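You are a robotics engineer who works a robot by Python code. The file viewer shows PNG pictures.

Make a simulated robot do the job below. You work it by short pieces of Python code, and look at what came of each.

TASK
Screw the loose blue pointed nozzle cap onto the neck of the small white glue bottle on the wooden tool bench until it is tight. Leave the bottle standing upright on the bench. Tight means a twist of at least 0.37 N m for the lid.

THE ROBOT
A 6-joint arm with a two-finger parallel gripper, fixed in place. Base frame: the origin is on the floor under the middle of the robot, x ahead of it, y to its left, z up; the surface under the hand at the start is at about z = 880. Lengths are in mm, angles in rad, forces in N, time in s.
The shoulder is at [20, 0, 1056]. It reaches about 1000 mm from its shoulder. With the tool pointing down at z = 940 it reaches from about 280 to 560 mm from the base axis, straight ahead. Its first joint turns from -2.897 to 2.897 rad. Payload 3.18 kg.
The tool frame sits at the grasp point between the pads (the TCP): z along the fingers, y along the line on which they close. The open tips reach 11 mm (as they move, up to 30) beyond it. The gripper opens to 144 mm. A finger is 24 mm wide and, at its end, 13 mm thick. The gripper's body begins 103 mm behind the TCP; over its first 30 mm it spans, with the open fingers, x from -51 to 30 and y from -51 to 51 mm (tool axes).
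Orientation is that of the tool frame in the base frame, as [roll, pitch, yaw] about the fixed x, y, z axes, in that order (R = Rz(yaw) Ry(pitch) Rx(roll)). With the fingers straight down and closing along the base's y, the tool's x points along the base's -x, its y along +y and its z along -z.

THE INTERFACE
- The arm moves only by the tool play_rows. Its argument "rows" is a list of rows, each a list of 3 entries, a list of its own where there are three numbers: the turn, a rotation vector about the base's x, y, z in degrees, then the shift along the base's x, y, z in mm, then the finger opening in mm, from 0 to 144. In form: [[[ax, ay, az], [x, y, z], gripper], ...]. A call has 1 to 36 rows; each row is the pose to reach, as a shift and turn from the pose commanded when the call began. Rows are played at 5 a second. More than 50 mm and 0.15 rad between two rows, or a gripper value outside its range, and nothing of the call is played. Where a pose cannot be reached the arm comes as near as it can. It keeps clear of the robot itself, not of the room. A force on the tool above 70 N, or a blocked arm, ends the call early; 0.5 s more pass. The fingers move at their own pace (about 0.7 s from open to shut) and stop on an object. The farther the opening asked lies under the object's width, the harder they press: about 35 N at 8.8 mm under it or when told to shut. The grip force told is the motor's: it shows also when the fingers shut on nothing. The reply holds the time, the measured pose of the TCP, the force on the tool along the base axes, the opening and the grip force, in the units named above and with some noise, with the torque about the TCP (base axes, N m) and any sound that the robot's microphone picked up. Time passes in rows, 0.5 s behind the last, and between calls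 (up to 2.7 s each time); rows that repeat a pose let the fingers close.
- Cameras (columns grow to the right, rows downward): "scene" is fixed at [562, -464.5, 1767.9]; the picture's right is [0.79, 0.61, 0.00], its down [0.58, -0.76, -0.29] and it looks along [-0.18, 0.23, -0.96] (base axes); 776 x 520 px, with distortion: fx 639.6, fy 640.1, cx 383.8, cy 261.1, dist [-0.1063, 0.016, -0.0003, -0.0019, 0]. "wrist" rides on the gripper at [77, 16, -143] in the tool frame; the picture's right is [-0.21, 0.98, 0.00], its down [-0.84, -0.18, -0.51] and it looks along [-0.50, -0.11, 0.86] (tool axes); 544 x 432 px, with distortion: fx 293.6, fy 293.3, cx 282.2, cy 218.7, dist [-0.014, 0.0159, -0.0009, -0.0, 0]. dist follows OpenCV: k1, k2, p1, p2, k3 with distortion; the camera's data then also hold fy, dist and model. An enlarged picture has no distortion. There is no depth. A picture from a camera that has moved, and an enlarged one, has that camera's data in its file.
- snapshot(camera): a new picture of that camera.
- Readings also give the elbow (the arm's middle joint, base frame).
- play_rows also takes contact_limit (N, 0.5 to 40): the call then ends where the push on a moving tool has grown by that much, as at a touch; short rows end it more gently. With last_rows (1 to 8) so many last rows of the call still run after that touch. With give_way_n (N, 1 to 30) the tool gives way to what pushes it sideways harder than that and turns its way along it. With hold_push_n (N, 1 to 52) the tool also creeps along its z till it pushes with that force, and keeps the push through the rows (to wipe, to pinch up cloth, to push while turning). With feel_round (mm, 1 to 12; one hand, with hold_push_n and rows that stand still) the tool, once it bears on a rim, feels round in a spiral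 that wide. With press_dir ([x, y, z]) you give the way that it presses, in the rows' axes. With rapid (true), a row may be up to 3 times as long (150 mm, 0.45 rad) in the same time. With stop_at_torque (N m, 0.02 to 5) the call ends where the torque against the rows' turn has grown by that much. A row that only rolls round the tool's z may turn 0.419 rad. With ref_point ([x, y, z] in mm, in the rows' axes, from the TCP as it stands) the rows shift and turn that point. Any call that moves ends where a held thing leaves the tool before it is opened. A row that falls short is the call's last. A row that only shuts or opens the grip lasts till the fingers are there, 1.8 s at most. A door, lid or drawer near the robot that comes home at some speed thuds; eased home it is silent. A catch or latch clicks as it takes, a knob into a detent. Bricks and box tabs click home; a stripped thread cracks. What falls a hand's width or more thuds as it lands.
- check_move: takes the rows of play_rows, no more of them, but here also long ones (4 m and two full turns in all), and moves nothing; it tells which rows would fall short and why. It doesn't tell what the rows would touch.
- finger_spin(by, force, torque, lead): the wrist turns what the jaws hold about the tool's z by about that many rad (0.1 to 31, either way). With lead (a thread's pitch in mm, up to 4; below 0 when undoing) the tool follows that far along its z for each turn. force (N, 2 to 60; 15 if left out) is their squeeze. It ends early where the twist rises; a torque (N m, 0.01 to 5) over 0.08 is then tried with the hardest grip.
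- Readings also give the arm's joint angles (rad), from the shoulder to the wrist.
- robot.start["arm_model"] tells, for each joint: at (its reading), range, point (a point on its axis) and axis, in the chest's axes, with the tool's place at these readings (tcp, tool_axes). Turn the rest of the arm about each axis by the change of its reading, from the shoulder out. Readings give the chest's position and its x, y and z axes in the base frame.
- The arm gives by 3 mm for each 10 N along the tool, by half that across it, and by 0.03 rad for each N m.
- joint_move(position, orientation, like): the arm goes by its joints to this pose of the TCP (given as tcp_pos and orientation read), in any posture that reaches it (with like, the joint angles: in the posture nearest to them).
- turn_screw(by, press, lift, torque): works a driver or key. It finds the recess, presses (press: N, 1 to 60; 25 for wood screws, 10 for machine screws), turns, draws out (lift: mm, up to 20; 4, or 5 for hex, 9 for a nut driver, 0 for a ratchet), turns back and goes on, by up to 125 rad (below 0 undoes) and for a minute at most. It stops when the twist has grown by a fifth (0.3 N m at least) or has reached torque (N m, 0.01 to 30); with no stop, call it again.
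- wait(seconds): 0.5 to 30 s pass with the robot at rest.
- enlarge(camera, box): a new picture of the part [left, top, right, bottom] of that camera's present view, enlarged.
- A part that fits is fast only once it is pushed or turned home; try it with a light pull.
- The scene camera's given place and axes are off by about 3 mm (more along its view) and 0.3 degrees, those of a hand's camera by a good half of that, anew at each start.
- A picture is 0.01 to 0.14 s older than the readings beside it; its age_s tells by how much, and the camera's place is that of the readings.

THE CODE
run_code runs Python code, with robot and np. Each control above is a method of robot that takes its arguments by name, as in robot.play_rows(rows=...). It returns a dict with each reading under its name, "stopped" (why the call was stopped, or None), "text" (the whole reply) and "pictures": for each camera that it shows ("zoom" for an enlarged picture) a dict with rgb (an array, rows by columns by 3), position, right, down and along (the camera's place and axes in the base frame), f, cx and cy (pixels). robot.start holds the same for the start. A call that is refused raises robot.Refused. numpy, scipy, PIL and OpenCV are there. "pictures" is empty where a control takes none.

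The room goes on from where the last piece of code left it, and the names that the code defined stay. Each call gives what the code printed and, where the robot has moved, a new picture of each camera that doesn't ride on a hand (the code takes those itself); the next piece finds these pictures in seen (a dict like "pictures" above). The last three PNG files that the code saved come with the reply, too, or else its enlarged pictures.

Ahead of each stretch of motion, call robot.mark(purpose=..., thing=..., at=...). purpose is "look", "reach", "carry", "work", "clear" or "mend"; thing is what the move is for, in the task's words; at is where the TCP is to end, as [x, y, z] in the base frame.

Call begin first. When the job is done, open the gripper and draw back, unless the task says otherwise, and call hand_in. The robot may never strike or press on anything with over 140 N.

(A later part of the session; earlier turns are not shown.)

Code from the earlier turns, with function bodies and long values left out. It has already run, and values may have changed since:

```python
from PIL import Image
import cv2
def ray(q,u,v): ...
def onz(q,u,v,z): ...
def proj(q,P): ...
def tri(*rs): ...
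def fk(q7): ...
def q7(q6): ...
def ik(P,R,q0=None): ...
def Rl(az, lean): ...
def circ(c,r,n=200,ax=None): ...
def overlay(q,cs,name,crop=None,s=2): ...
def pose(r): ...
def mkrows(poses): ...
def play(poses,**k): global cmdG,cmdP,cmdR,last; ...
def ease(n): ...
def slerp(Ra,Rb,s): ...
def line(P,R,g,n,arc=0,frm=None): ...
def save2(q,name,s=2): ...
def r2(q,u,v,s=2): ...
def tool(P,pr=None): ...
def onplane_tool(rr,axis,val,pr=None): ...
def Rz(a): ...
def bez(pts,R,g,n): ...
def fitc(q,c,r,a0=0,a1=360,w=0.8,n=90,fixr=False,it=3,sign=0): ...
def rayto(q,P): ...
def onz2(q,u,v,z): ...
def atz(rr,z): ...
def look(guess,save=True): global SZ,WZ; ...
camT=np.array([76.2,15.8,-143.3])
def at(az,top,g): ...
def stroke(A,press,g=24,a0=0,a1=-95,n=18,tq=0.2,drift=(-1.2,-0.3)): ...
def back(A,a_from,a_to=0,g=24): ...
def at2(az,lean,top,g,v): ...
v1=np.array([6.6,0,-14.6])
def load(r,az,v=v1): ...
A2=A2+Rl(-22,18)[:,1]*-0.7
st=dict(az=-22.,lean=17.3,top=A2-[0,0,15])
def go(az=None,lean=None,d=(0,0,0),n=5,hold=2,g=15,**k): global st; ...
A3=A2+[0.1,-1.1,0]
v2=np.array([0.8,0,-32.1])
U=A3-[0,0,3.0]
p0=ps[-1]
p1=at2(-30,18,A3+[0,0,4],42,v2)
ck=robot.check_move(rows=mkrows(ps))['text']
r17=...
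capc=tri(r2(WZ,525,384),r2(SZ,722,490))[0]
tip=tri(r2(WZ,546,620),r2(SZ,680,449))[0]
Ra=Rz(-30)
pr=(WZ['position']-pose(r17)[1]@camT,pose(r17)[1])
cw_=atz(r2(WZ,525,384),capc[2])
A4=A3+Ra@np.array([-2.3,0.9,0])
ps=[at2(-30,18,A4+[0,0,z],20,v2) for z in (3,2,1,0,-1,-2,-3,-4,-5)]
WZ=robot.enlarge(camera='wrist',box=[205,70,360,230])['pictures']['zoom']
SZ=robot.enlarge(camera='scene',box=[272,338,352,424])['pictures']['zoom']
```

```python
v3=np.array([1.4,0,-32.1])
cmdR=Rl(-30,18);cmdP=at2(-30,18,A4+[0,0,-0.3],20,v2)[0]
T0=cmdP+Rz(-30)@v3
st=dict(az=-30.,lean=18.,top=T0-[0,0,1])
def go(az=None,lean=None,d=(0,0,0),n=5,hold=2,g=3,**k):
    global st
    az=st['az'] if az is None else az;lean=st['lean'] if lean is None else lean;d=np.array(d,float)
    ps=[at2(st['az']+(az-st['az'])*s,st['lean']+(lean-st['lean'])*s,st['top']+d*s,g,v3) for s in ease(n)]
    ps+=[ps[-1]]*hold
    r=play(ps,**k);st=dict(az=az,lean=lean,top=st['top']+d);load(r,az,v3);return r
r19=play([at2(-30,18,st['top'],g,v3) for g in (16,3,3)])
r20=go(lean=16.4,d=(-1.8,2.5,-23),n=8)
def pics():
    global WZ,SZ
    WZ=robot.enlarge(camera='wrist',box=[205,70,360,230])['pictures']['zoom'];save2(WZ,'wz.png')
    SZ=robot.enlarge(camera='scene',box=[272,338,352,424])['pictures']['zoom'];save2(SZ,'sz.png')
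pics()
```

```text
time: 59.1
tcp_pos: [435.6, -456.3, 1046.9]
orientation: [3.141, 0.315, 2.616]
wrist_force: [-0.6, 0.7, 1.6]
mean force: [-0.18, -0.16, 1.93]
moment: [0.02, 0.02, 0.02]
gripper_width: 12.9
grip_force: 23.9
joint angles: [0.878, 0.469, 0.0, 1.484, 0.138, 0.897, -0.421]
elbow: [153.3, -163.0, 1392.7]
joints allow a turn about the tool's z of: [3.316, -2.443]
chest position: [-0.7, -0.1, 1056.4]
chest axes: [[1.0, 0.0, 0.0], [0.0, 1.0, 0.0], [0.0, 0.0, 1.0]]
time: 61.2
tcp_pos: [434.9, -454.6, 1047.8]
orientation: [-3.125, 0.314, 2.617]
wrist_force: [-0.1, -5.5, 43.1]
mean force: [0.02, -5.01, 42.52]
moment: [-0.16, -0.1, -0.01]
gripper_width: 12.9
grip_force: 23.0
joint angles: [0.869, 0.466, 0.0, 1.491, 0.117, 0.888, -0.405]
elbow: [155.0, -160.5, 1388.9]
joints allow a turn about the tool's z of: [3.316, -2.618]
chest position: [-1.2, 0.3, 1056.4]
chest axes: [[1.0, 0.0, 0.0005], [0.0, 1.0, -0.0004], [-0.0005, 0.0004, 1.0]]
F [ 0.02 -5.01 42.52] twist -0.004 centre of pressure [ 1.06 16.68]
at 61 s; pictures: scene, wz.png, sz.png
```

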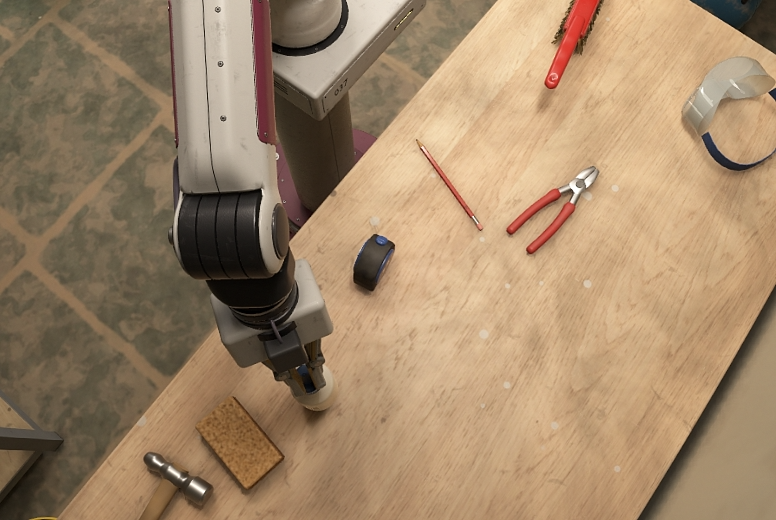

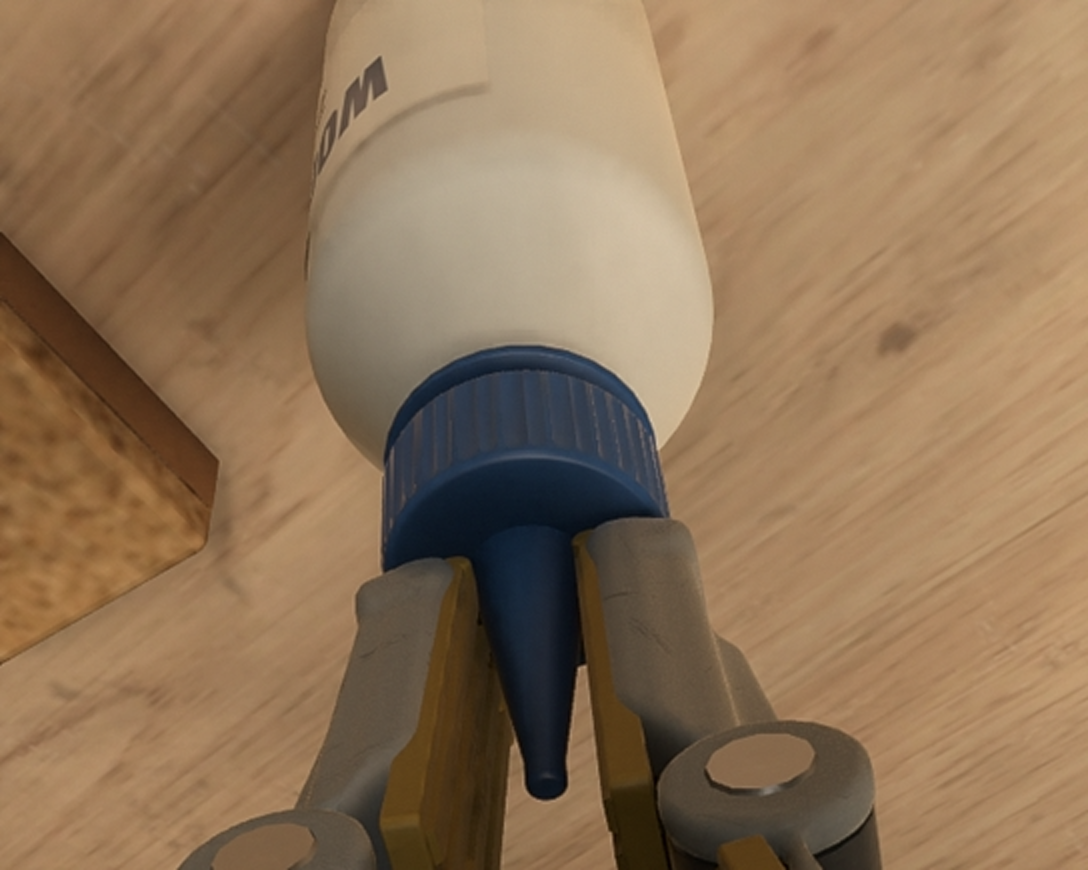

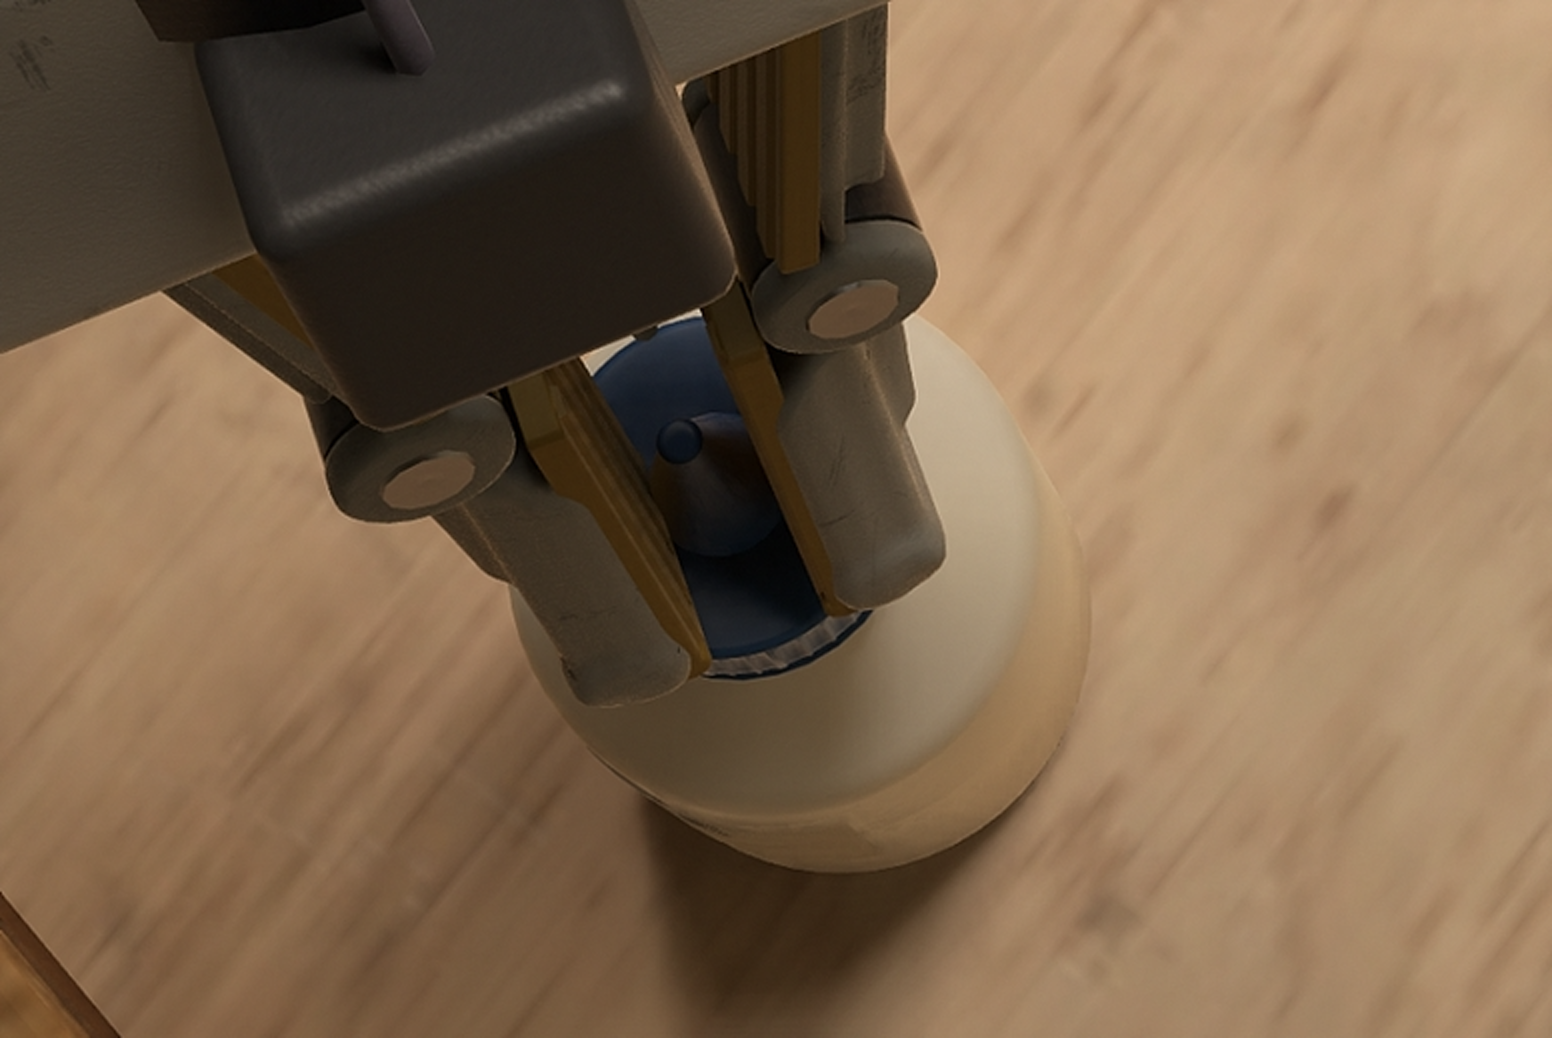

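```python
r21=go(lean=16.0,d=(-0.5,-1.5,-8.5),n=5,g=0)
pics()
```

```text
time: 62.7
tcp_pos: [435.1, -455.2, 1046.6]
orientation: [-3.131, 0.317, 2.618]
wrist_force: [-1.4, 0.1, 57.9]
mean force: [-1.68, 0.65, 58.67]
moment: [-0.05, -0.05, -0.04]
gripper_width: 13.4
grip_force: 23.8
joint angles: [0.873, 0.469, 0.0, 1.489, 0.122, 0.887, -0.408]
elbow: [154.2, -162.5, 1391.7]
joints allow a turn about the tool's z of: [3.316, -2.618]
chest position: [-1.0, 0.5, 1055.9]
chest axes: [[1.0, 0.0, 0.0007], [0.0, 1.0, -0.0007], [-0.0007, 0.0007, 1.0]]
F [-1.68  0.65 58.67] twist -0.040 centre of pressure [ 4.44 -2.01]
at 63 s; pictures: scene, wz.png, sz.png
```

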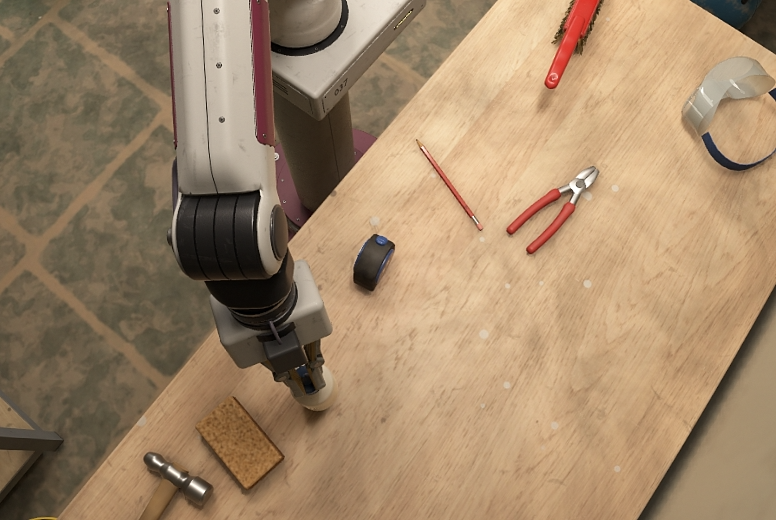

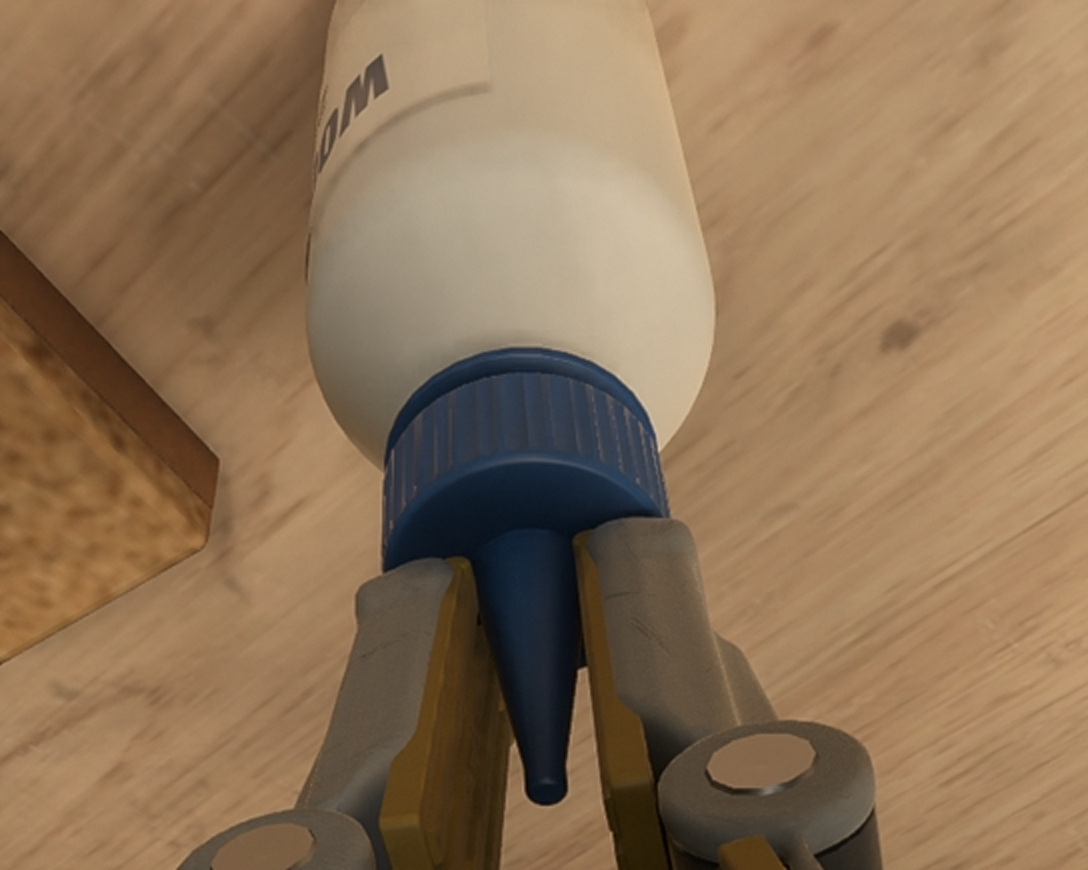

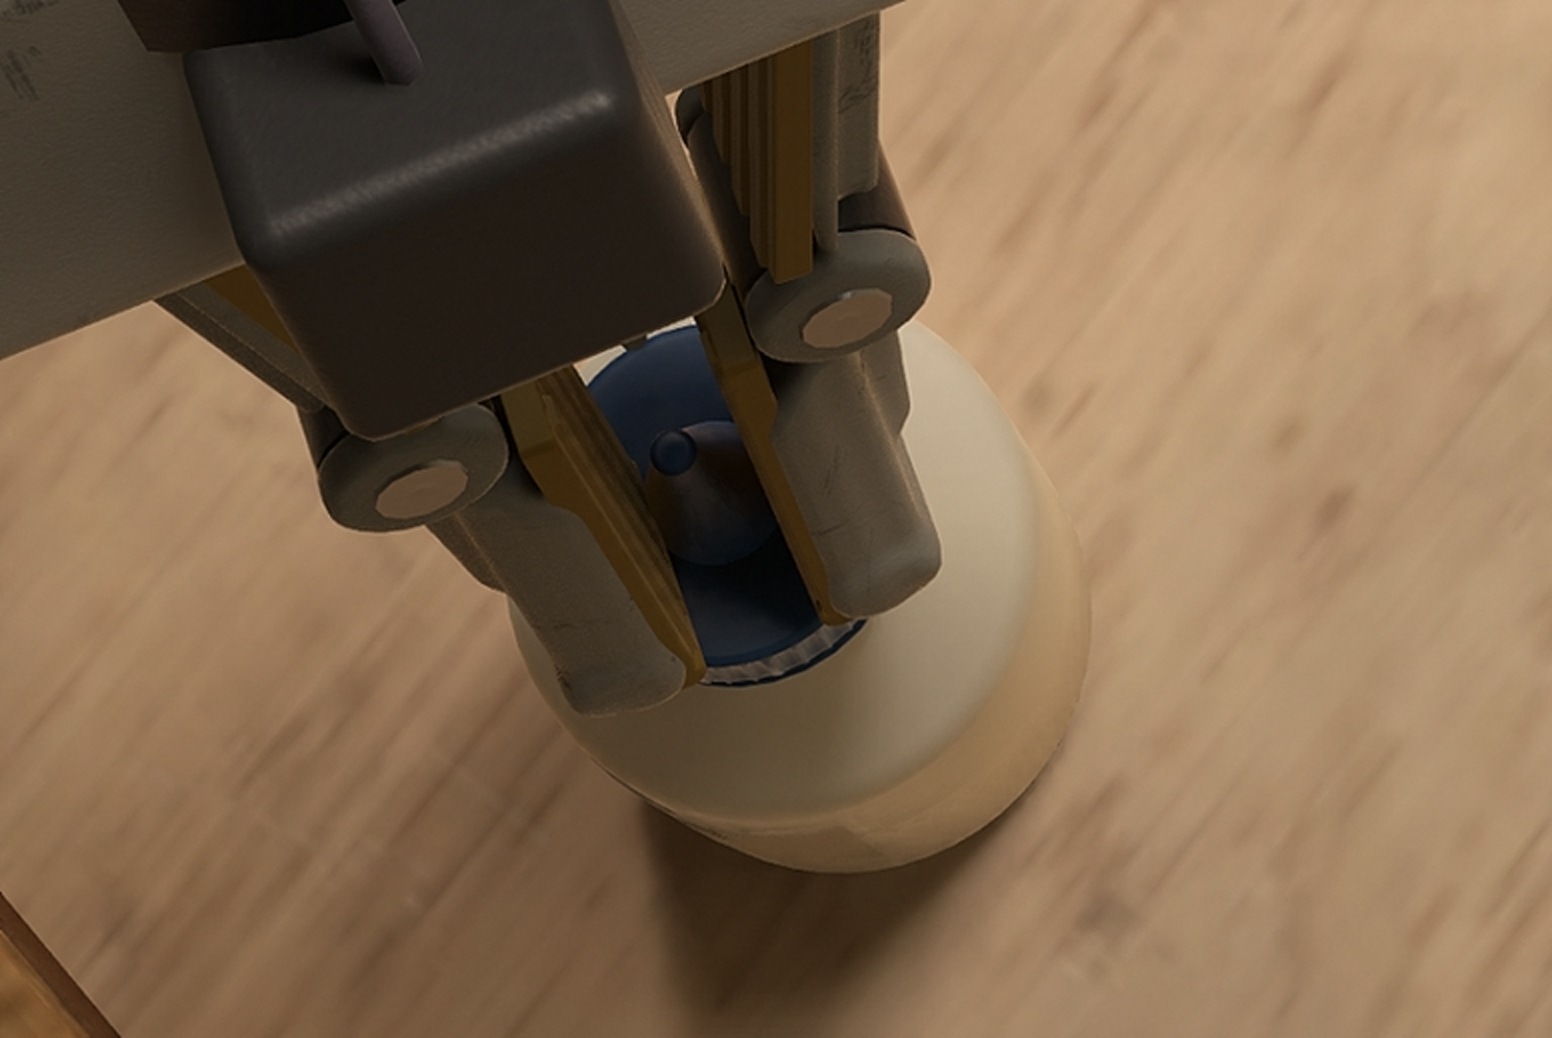

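```python
WZb,SZb=WZ,SZ
d=np.array([-1.1,-0.2,-1.0]);azs=[-31,-33,-35.5,-38,-40.5,-43,-45.5,-48]
ps=[at2(a,st['lean'],st['top']+d*(a+30)/-18,0,v3) for a in azs]
robot.mark(purpose='work',thing='blue pointed nozzle cap',at=[435,-455,1047])
r22=play(ps,stop_at_torque=0.5);load(r22,-48,v3)
if not r22['stopped']: st=dict(az=-48.,lean=st['lean'],top=st['top']+d)
pics()
```

```text
time: 66.9
tcp_pos: [434.9, -455.1, 1046.2]
orientation: [3.141, 0.311, 2.32]
wrist_force: [0.2, 2.2, 60.7]
moment: [0.03, 0.06, 0.44]
gripper_width: 13.4
grip_force: 24.4
joint angles: [0.833, 0.463, 0.0, 1.497, 0.003, 0.871, -0.012]
elbow: [160.8, -155.3, 1391.3]
joints allow a turn about the tool's z of: [2.967, -2.967]
chest position: [-0.9, 0.5, 1055.9]
chest axes: [[1.0, 0.0, 0.0007], [0.0, 1.0, -0.0007], [-0.0007, 0.0007, 1.0]]
F [ 0.2  2.2 60.7] twist 0.438 centre of pressure [-2.48 -4.54]
at 67 s; pictures: scene, wz.png, sz.png
```

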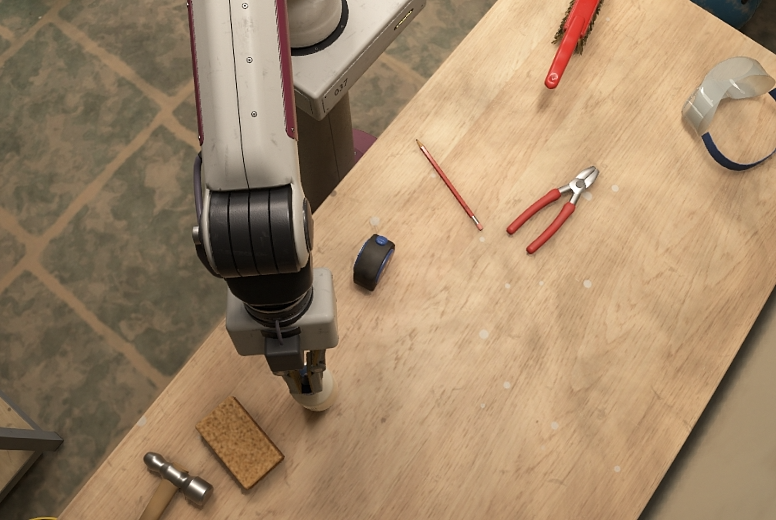

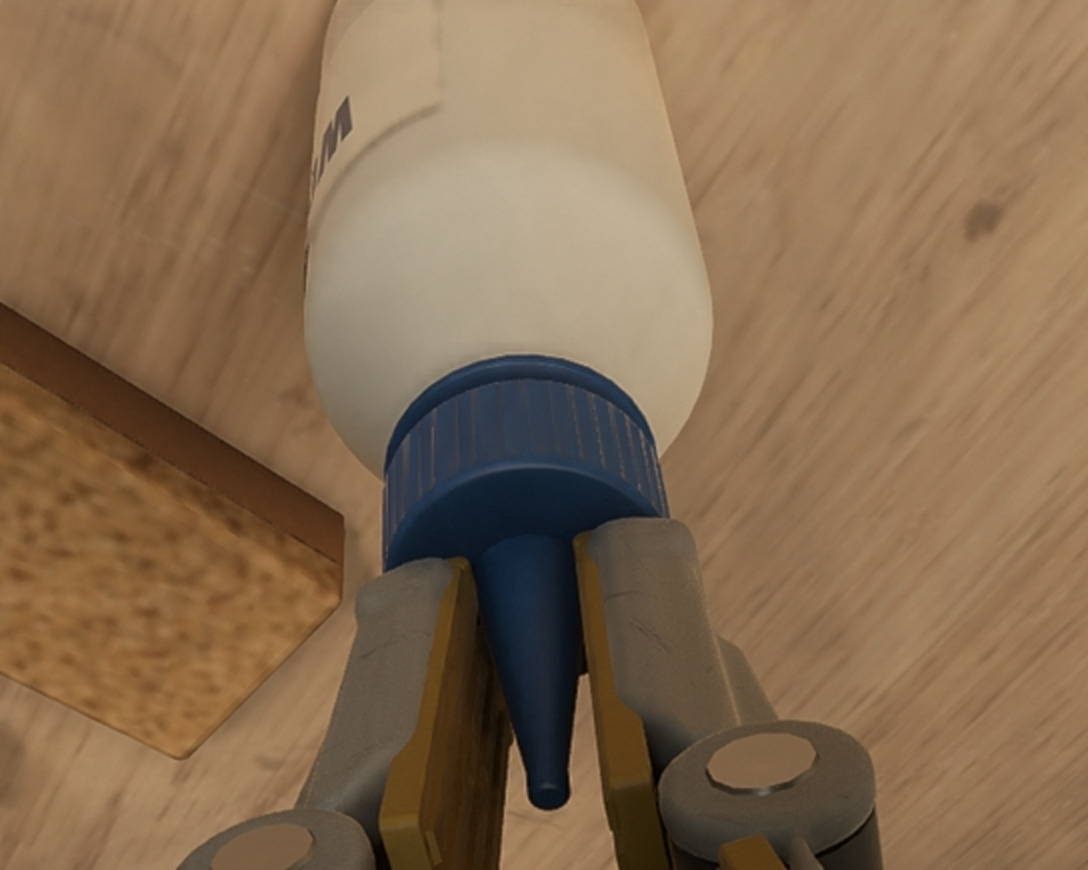

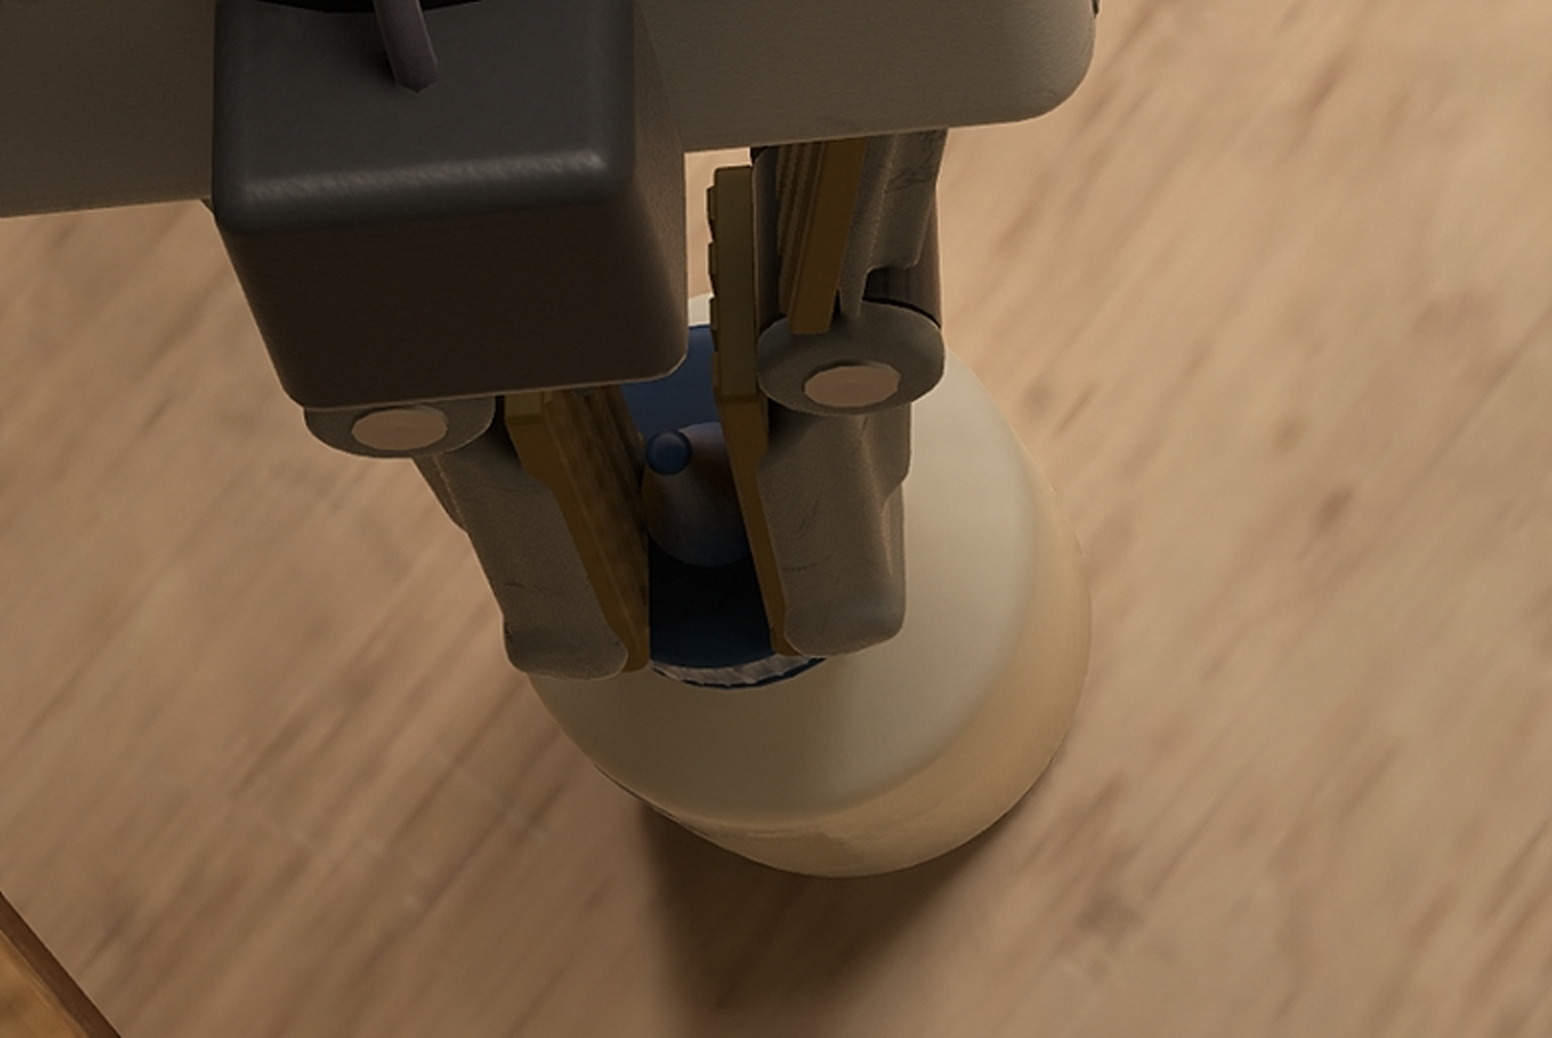

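```python
def crop(q,b,s=5,gain=2.0):
    im=q['rgb'][b[1]:b[3],b[0]:b[2]].astype(float)*gain
    return cv2.resize(np.clip(im,0,255).astype(np.uint8),None,fx=s,fy=s,interpolation=cv2.INTER_CUBIC)
Image.fromarray(np.vstack([crop(WZb,[185,168,340,290],6),crop(WZ,[185,171,340,293],6)])).save('k.png')
Image.fromarray(np.vstack([crop(SZb,[300,310,520,445],5,1.3),crop(SZ,[300,310,520,445],5,1.3)])).save('k2.png')
WK=robot.enlarge(camera='wrist',box=[245,130,312,184])['pictures']['zoom'];save2(WK,'k3.png')
```

```text
at 67 s; pictures: k.png, k2.png, k3.png
```

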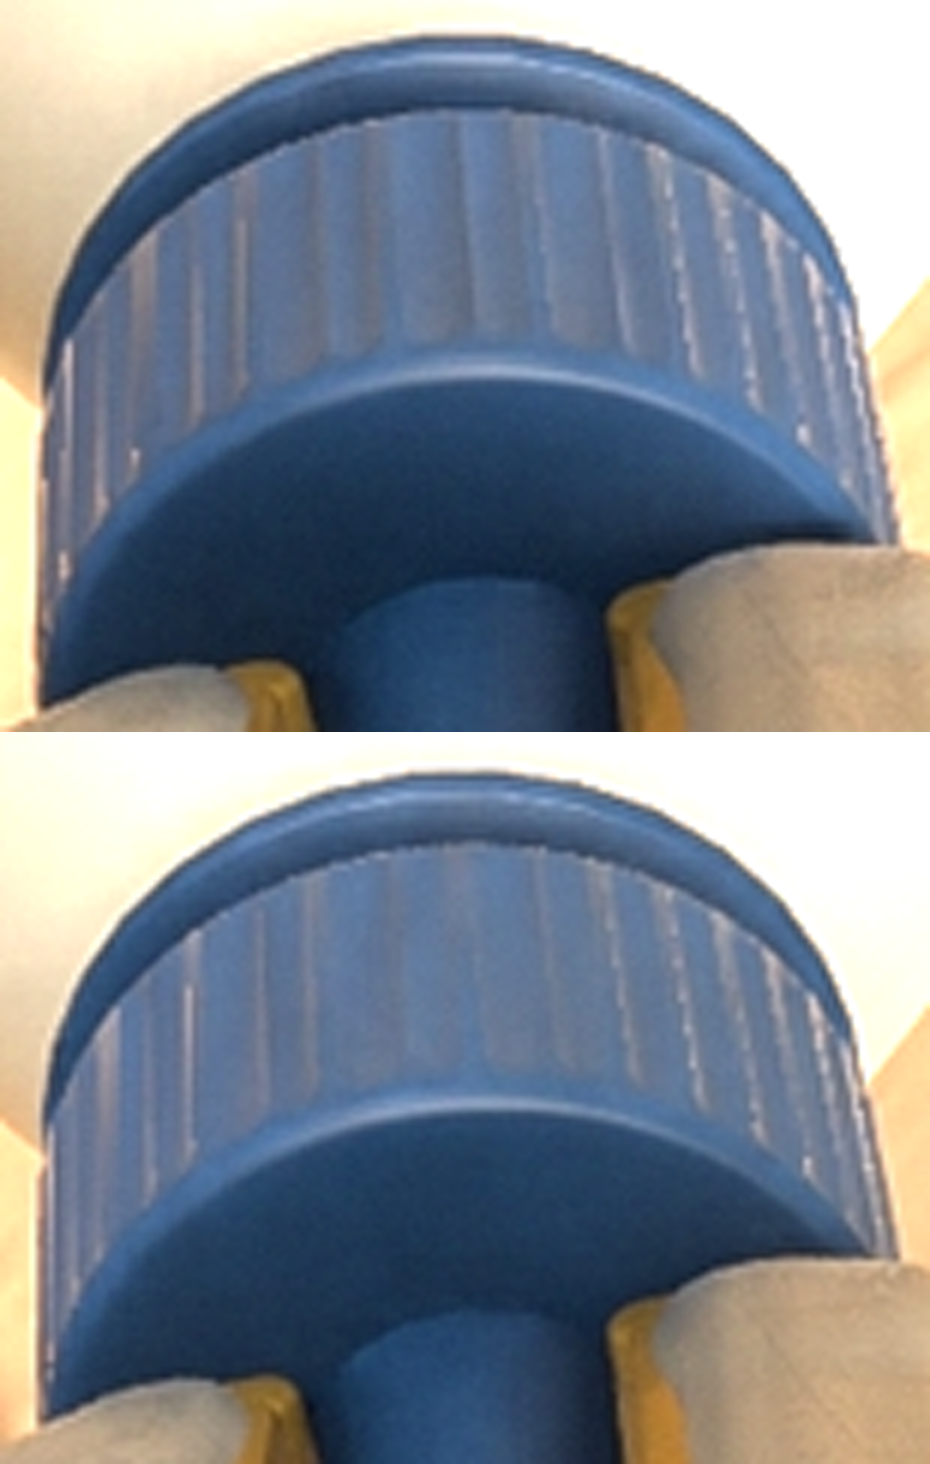

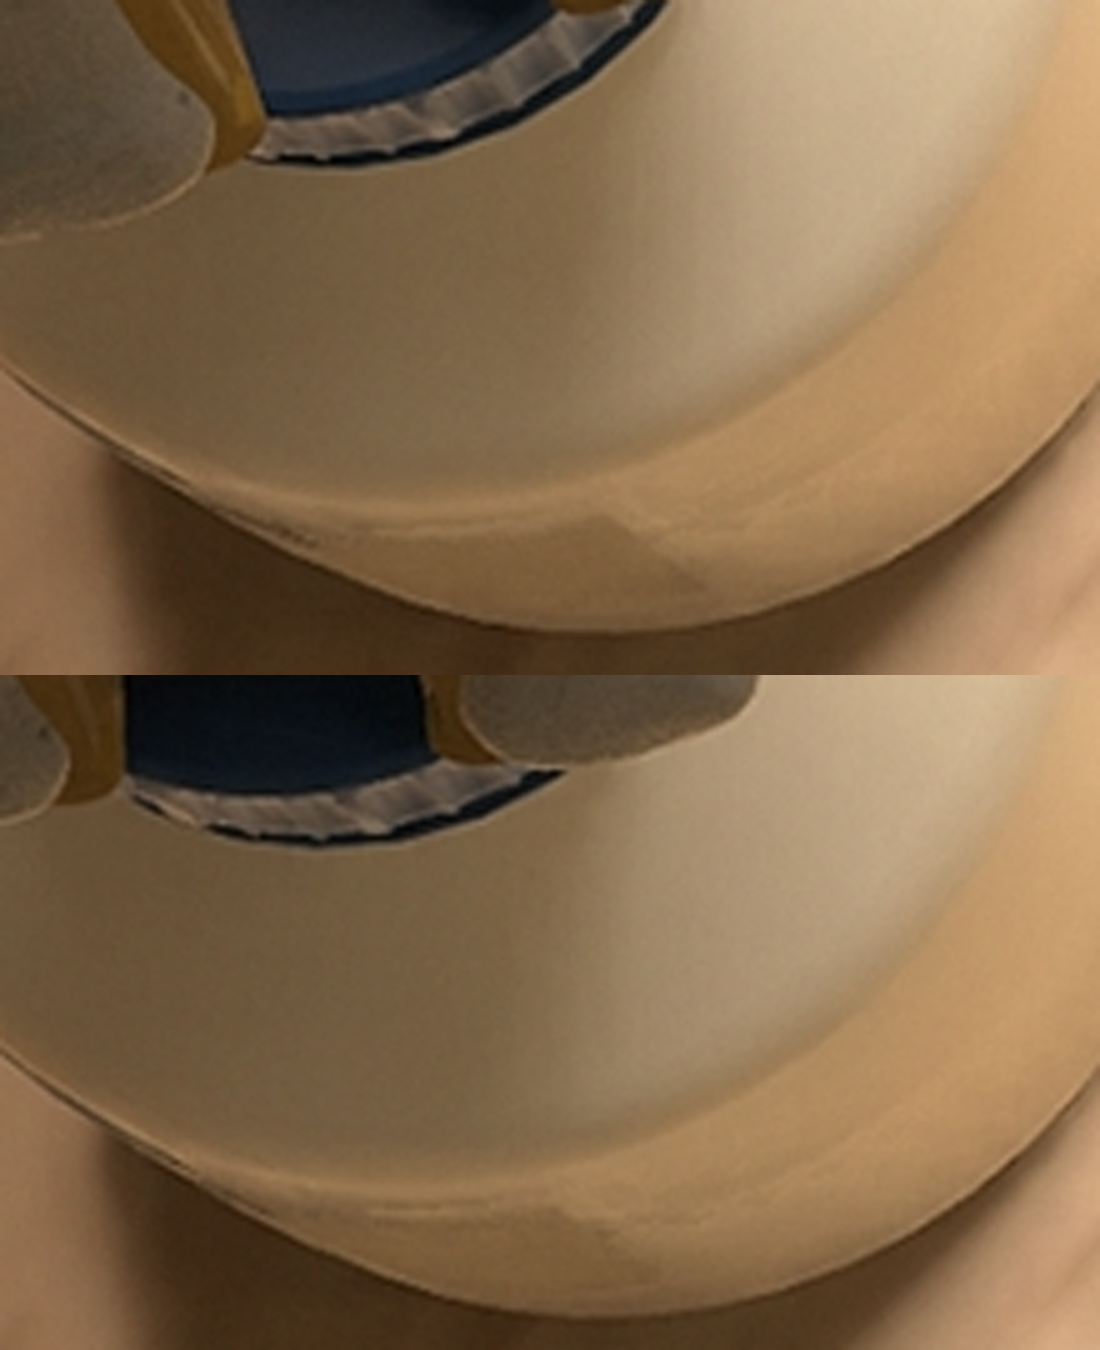

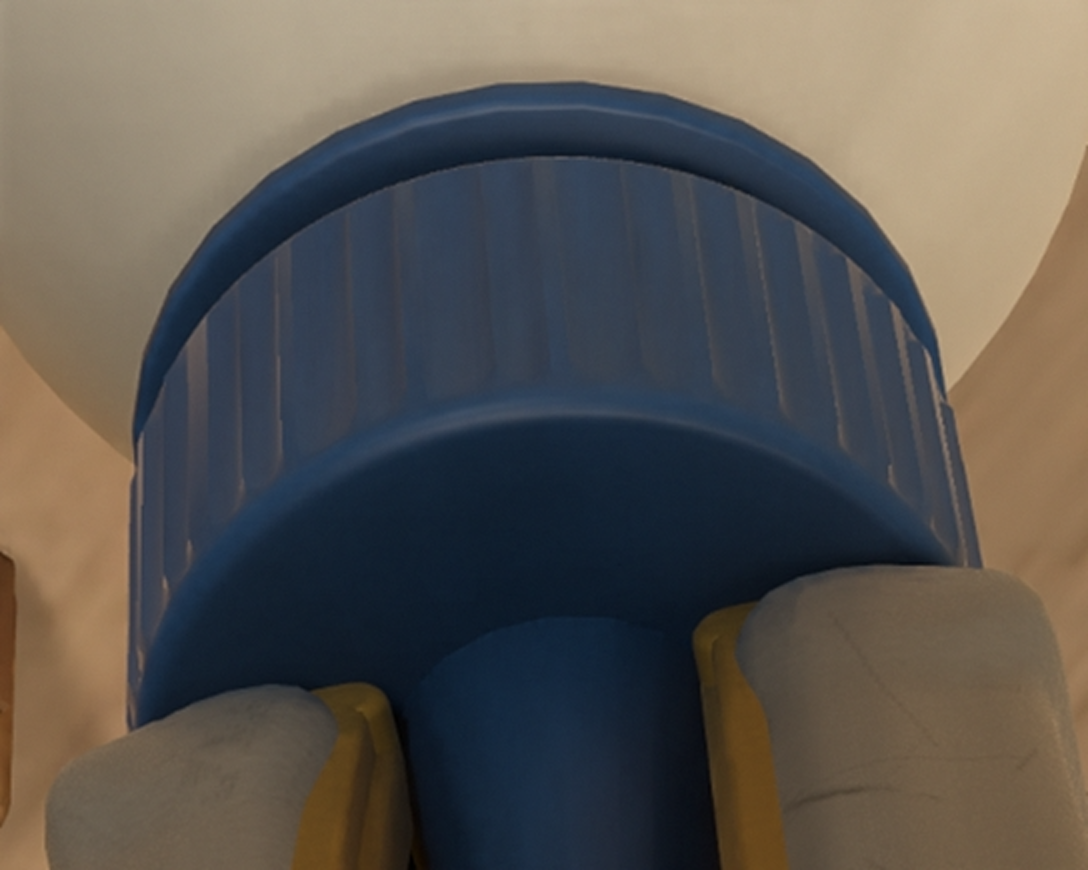

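```python
WZc,SZc,WKc=WZ,SZ,WK
t1=st['top']+[-0.1,0.7,-2.4];d=np.array([-0.4,0.1,0]);L=15.85
ps=[at2(-48,15.92,(st['top']+t1)/2,0,v3),at2(-48,L,t1,0,v3)]+[at2(a,L,t1+d*(a+48)/-8,0,v3) for a in (-49,-51,-53.5,-56)]
r23=play(ps,stop_at_torque=0.6);load(r23,-56,v3)
if not r23['stopped']: st=dict(az=-56.,lean=L,top=t1+d)
pics()
WK=robot.enlarge(camera='wrist',box=[245,130,312,184])['pictures']['zoom'];save2(WK,'k3.png')
```

```text
time: 68.5
tcp_pos: [434.1, -455.9, 1045.3]
orientation: [3.141, 0.315, 2.181]
wrist_force: [-1.9, -1.7, 63.0]
moment: [0.02, 0.15, 0.42]
gripper_width: 13.4
grip_force: 24.6
joint angles: [0.813, 0.461, 0.0, 1.503, -0.059, 0.867, 0.178]
elbow: [165.0, -151.5, 1390.7]
joints allow a turn about the tool's z of: [2.793, -3.142]
chest position: [-1.0, 0.5, 1055.9]
chest axes: [[1.0, 0.0, 0.0007], [0.0, 1.0, -0.0007], [-0.0007, 0.0007, 1.0]]
F [-1.9 -1.7 63. ] twist 0.424 centre of pressure [1.89 6.  ]
at 69 s; pictures: scene, wz.png, sz.png, k3.png
```

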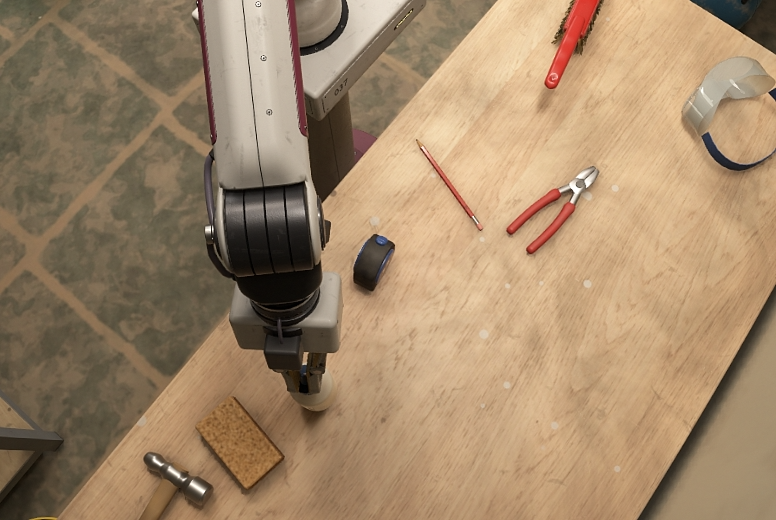

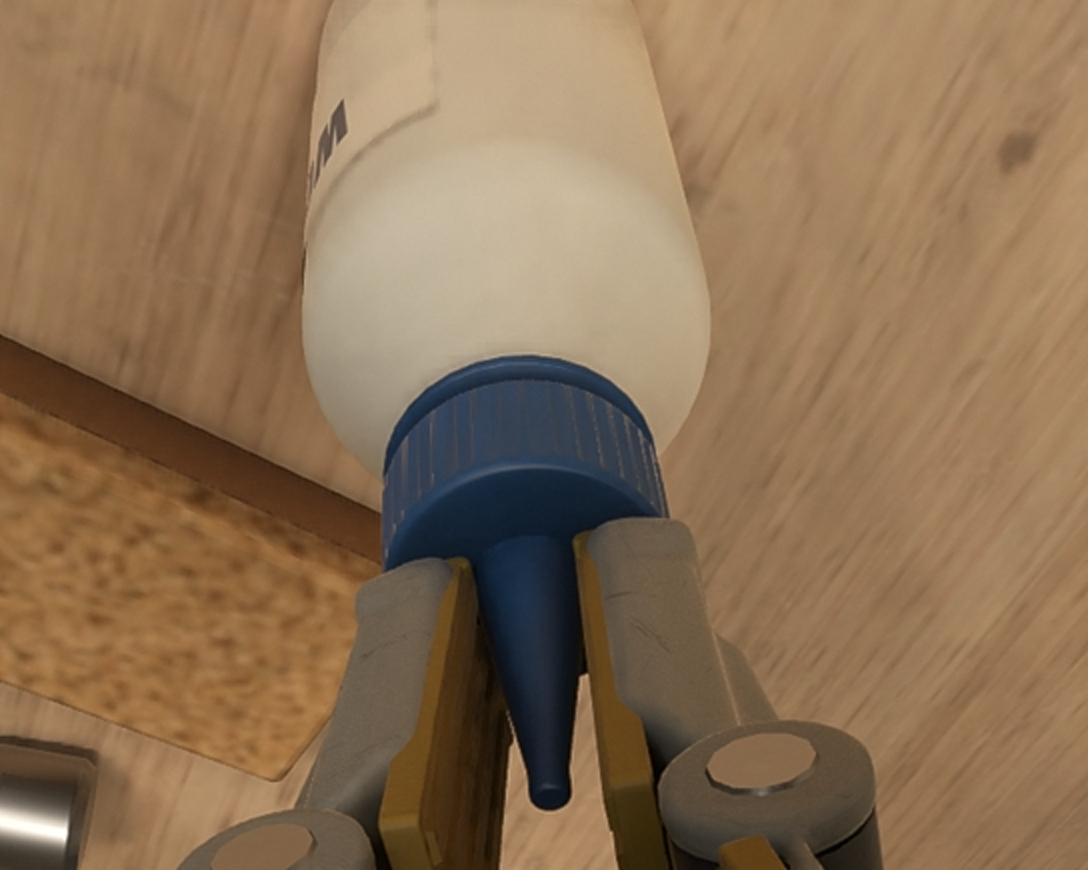

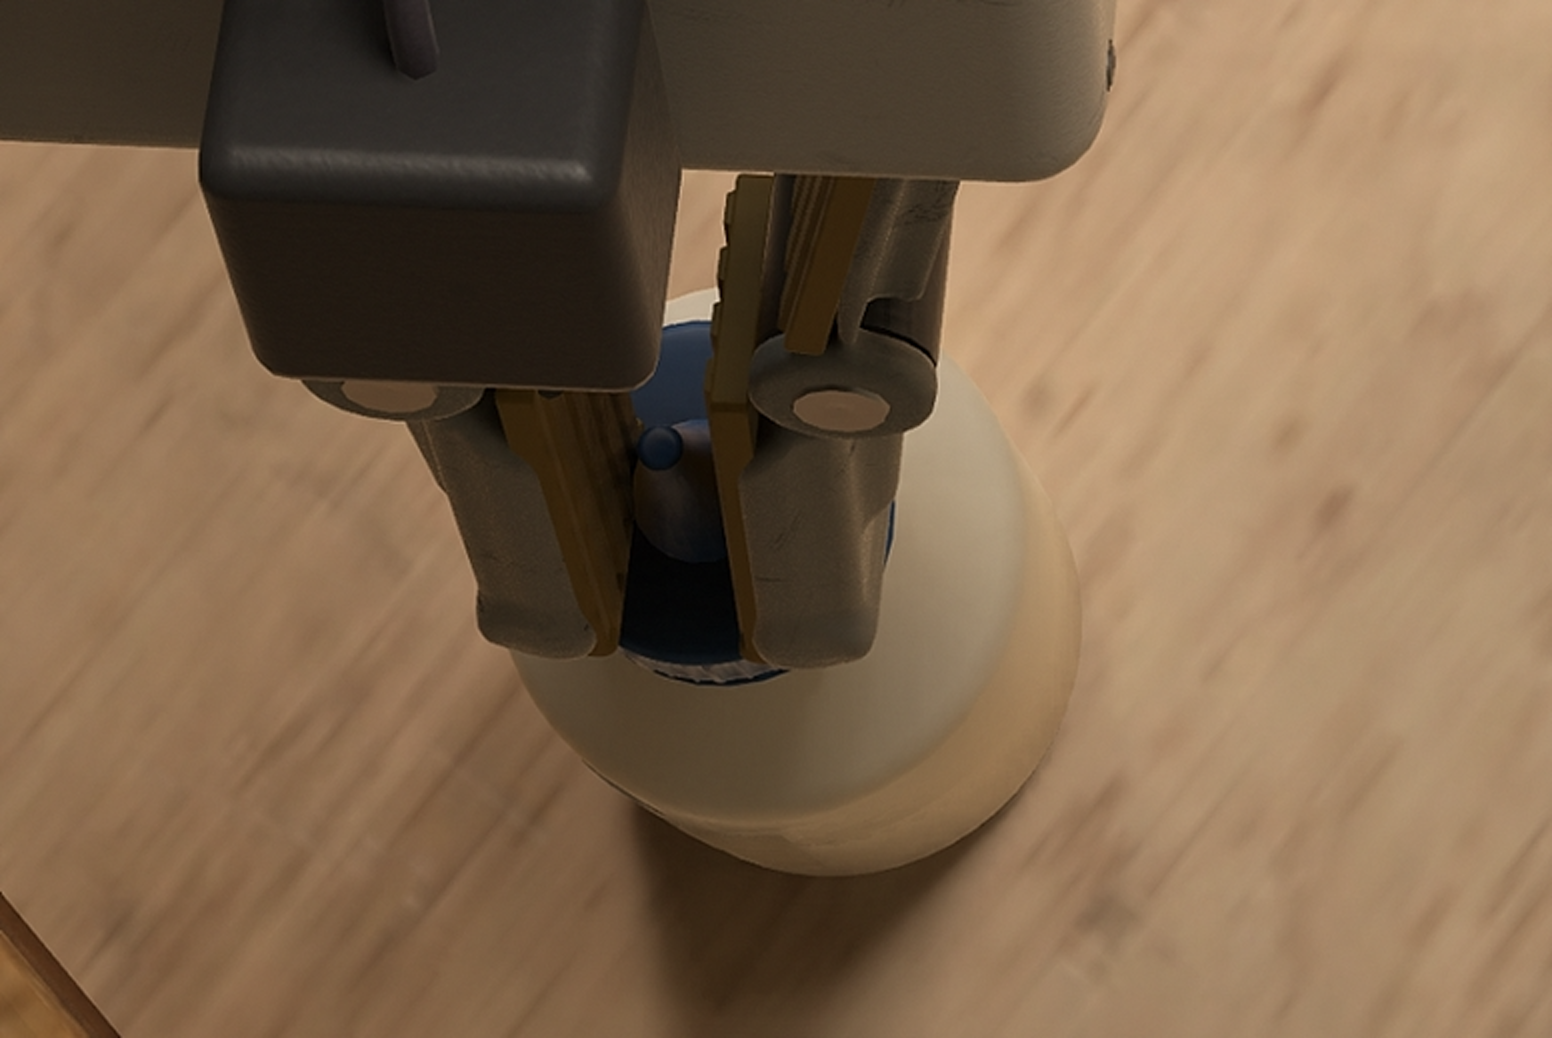

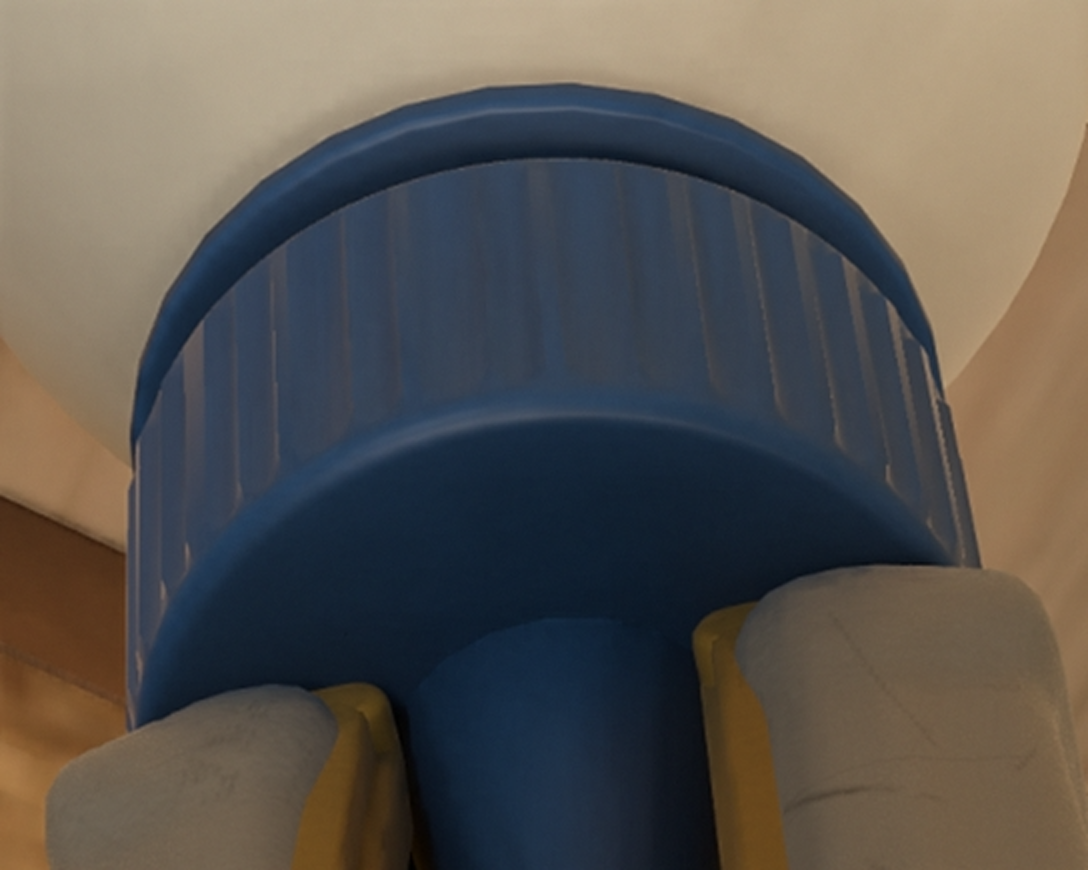

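```python
U=T0+[-2.0,-1.2,-1.0]
ps=[at2(-56,st['lean']+(18-st['lean'])*s,st['top']+(U-st['top'])*s,0,v3) for s in ease(7)]
ps+=[at2(-56,18,U,50,v3)]
p0=ps[-1]
end=p0[0]+Rz(-56)@np.array([-95,0,75])
ps2=line(end,Rl(-56,30),80,9,frm=p0)
ck=robot.check_move(rows=mkrows(ps+ps2))['text'];print(ck,end)
if 'every row' in ck:
    robot.mark(purpose='clear',thing='blue pointed nozzle cap',at=[float(x) for x in end])
    r24=play(ps)
    if r24['gripper_width']>40 and not r24['stopped']:
        r25=play(ps2)
    W=robot.snapshot(camera='wrist')['pictures']['wrist'];save2(W,'w.png')
    u,v=proj(W,np.array([436,-456,990.]))[0]
    WZ=robot.enlarge(camera='wrist',box=[int(u-70),int(v-70),int(u+70),int(v+70)])['pictures']['zoom'];save2(WZ,'wz.png')
    SZ=robot.enlarge(camera='scene',box=[272,338,352,424])['pictures']['zoom'];save2(SZ,'sz.png')
```

```text
every row is in reach [ 380.71 -377.   1121.5 ]
time: 70.6
tcp_pos: [434.4, -455.2, 1048.4]
orientation: [-3.141, 0.316, 2.165]
wrist_force: [0.3, 0.8, 3.6]
moment: [-0.02, 0.07, -0.01]
gripper_width: 49.9
grip_force: 0.1
joint angles: [0.812, 0.457, 0.0, 1.499, -0.066, 0.874, 0.199]
elbow: [163.8, -149.1, 1391.8]
joints allow a turn about the tool's z of: [2.793, -3.142]
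chest position: [-0.3, -1.4, 1057.2]
chest axes: [[1.0, 0.0, 0.0], [0.0, 1.0, 0.0], [0.0, 0.0, 1.0]]
time: 72.8
tcp_pos: [379.2, -376.4, 1121.7]
orientation: [3.138, 0.528, 2.166]
wrist_force: [0.0, -0.2, 0.1]
moment: [-0.02, 0.04, 0.01]
gripper_width: 78.7
grip_force: 0.1
joint angles: [0.752, 0.068, 0.0, 1.899, -0.176, 0.667, 0.335]
elbow: [65.9, -44.3, 1443.8]
joints allow a turn about the tool's z of: [2.618, -3.316]
chest position: [-0.3, -1.4, 1057.2]
chest axes: [[1.0, 0.0, 0.0], [0.0, 1.0, 0.0], [0.0, 0.0, 1.0]]
at 73 s; pictures: scene, w.png, wz.png, sz.png
```

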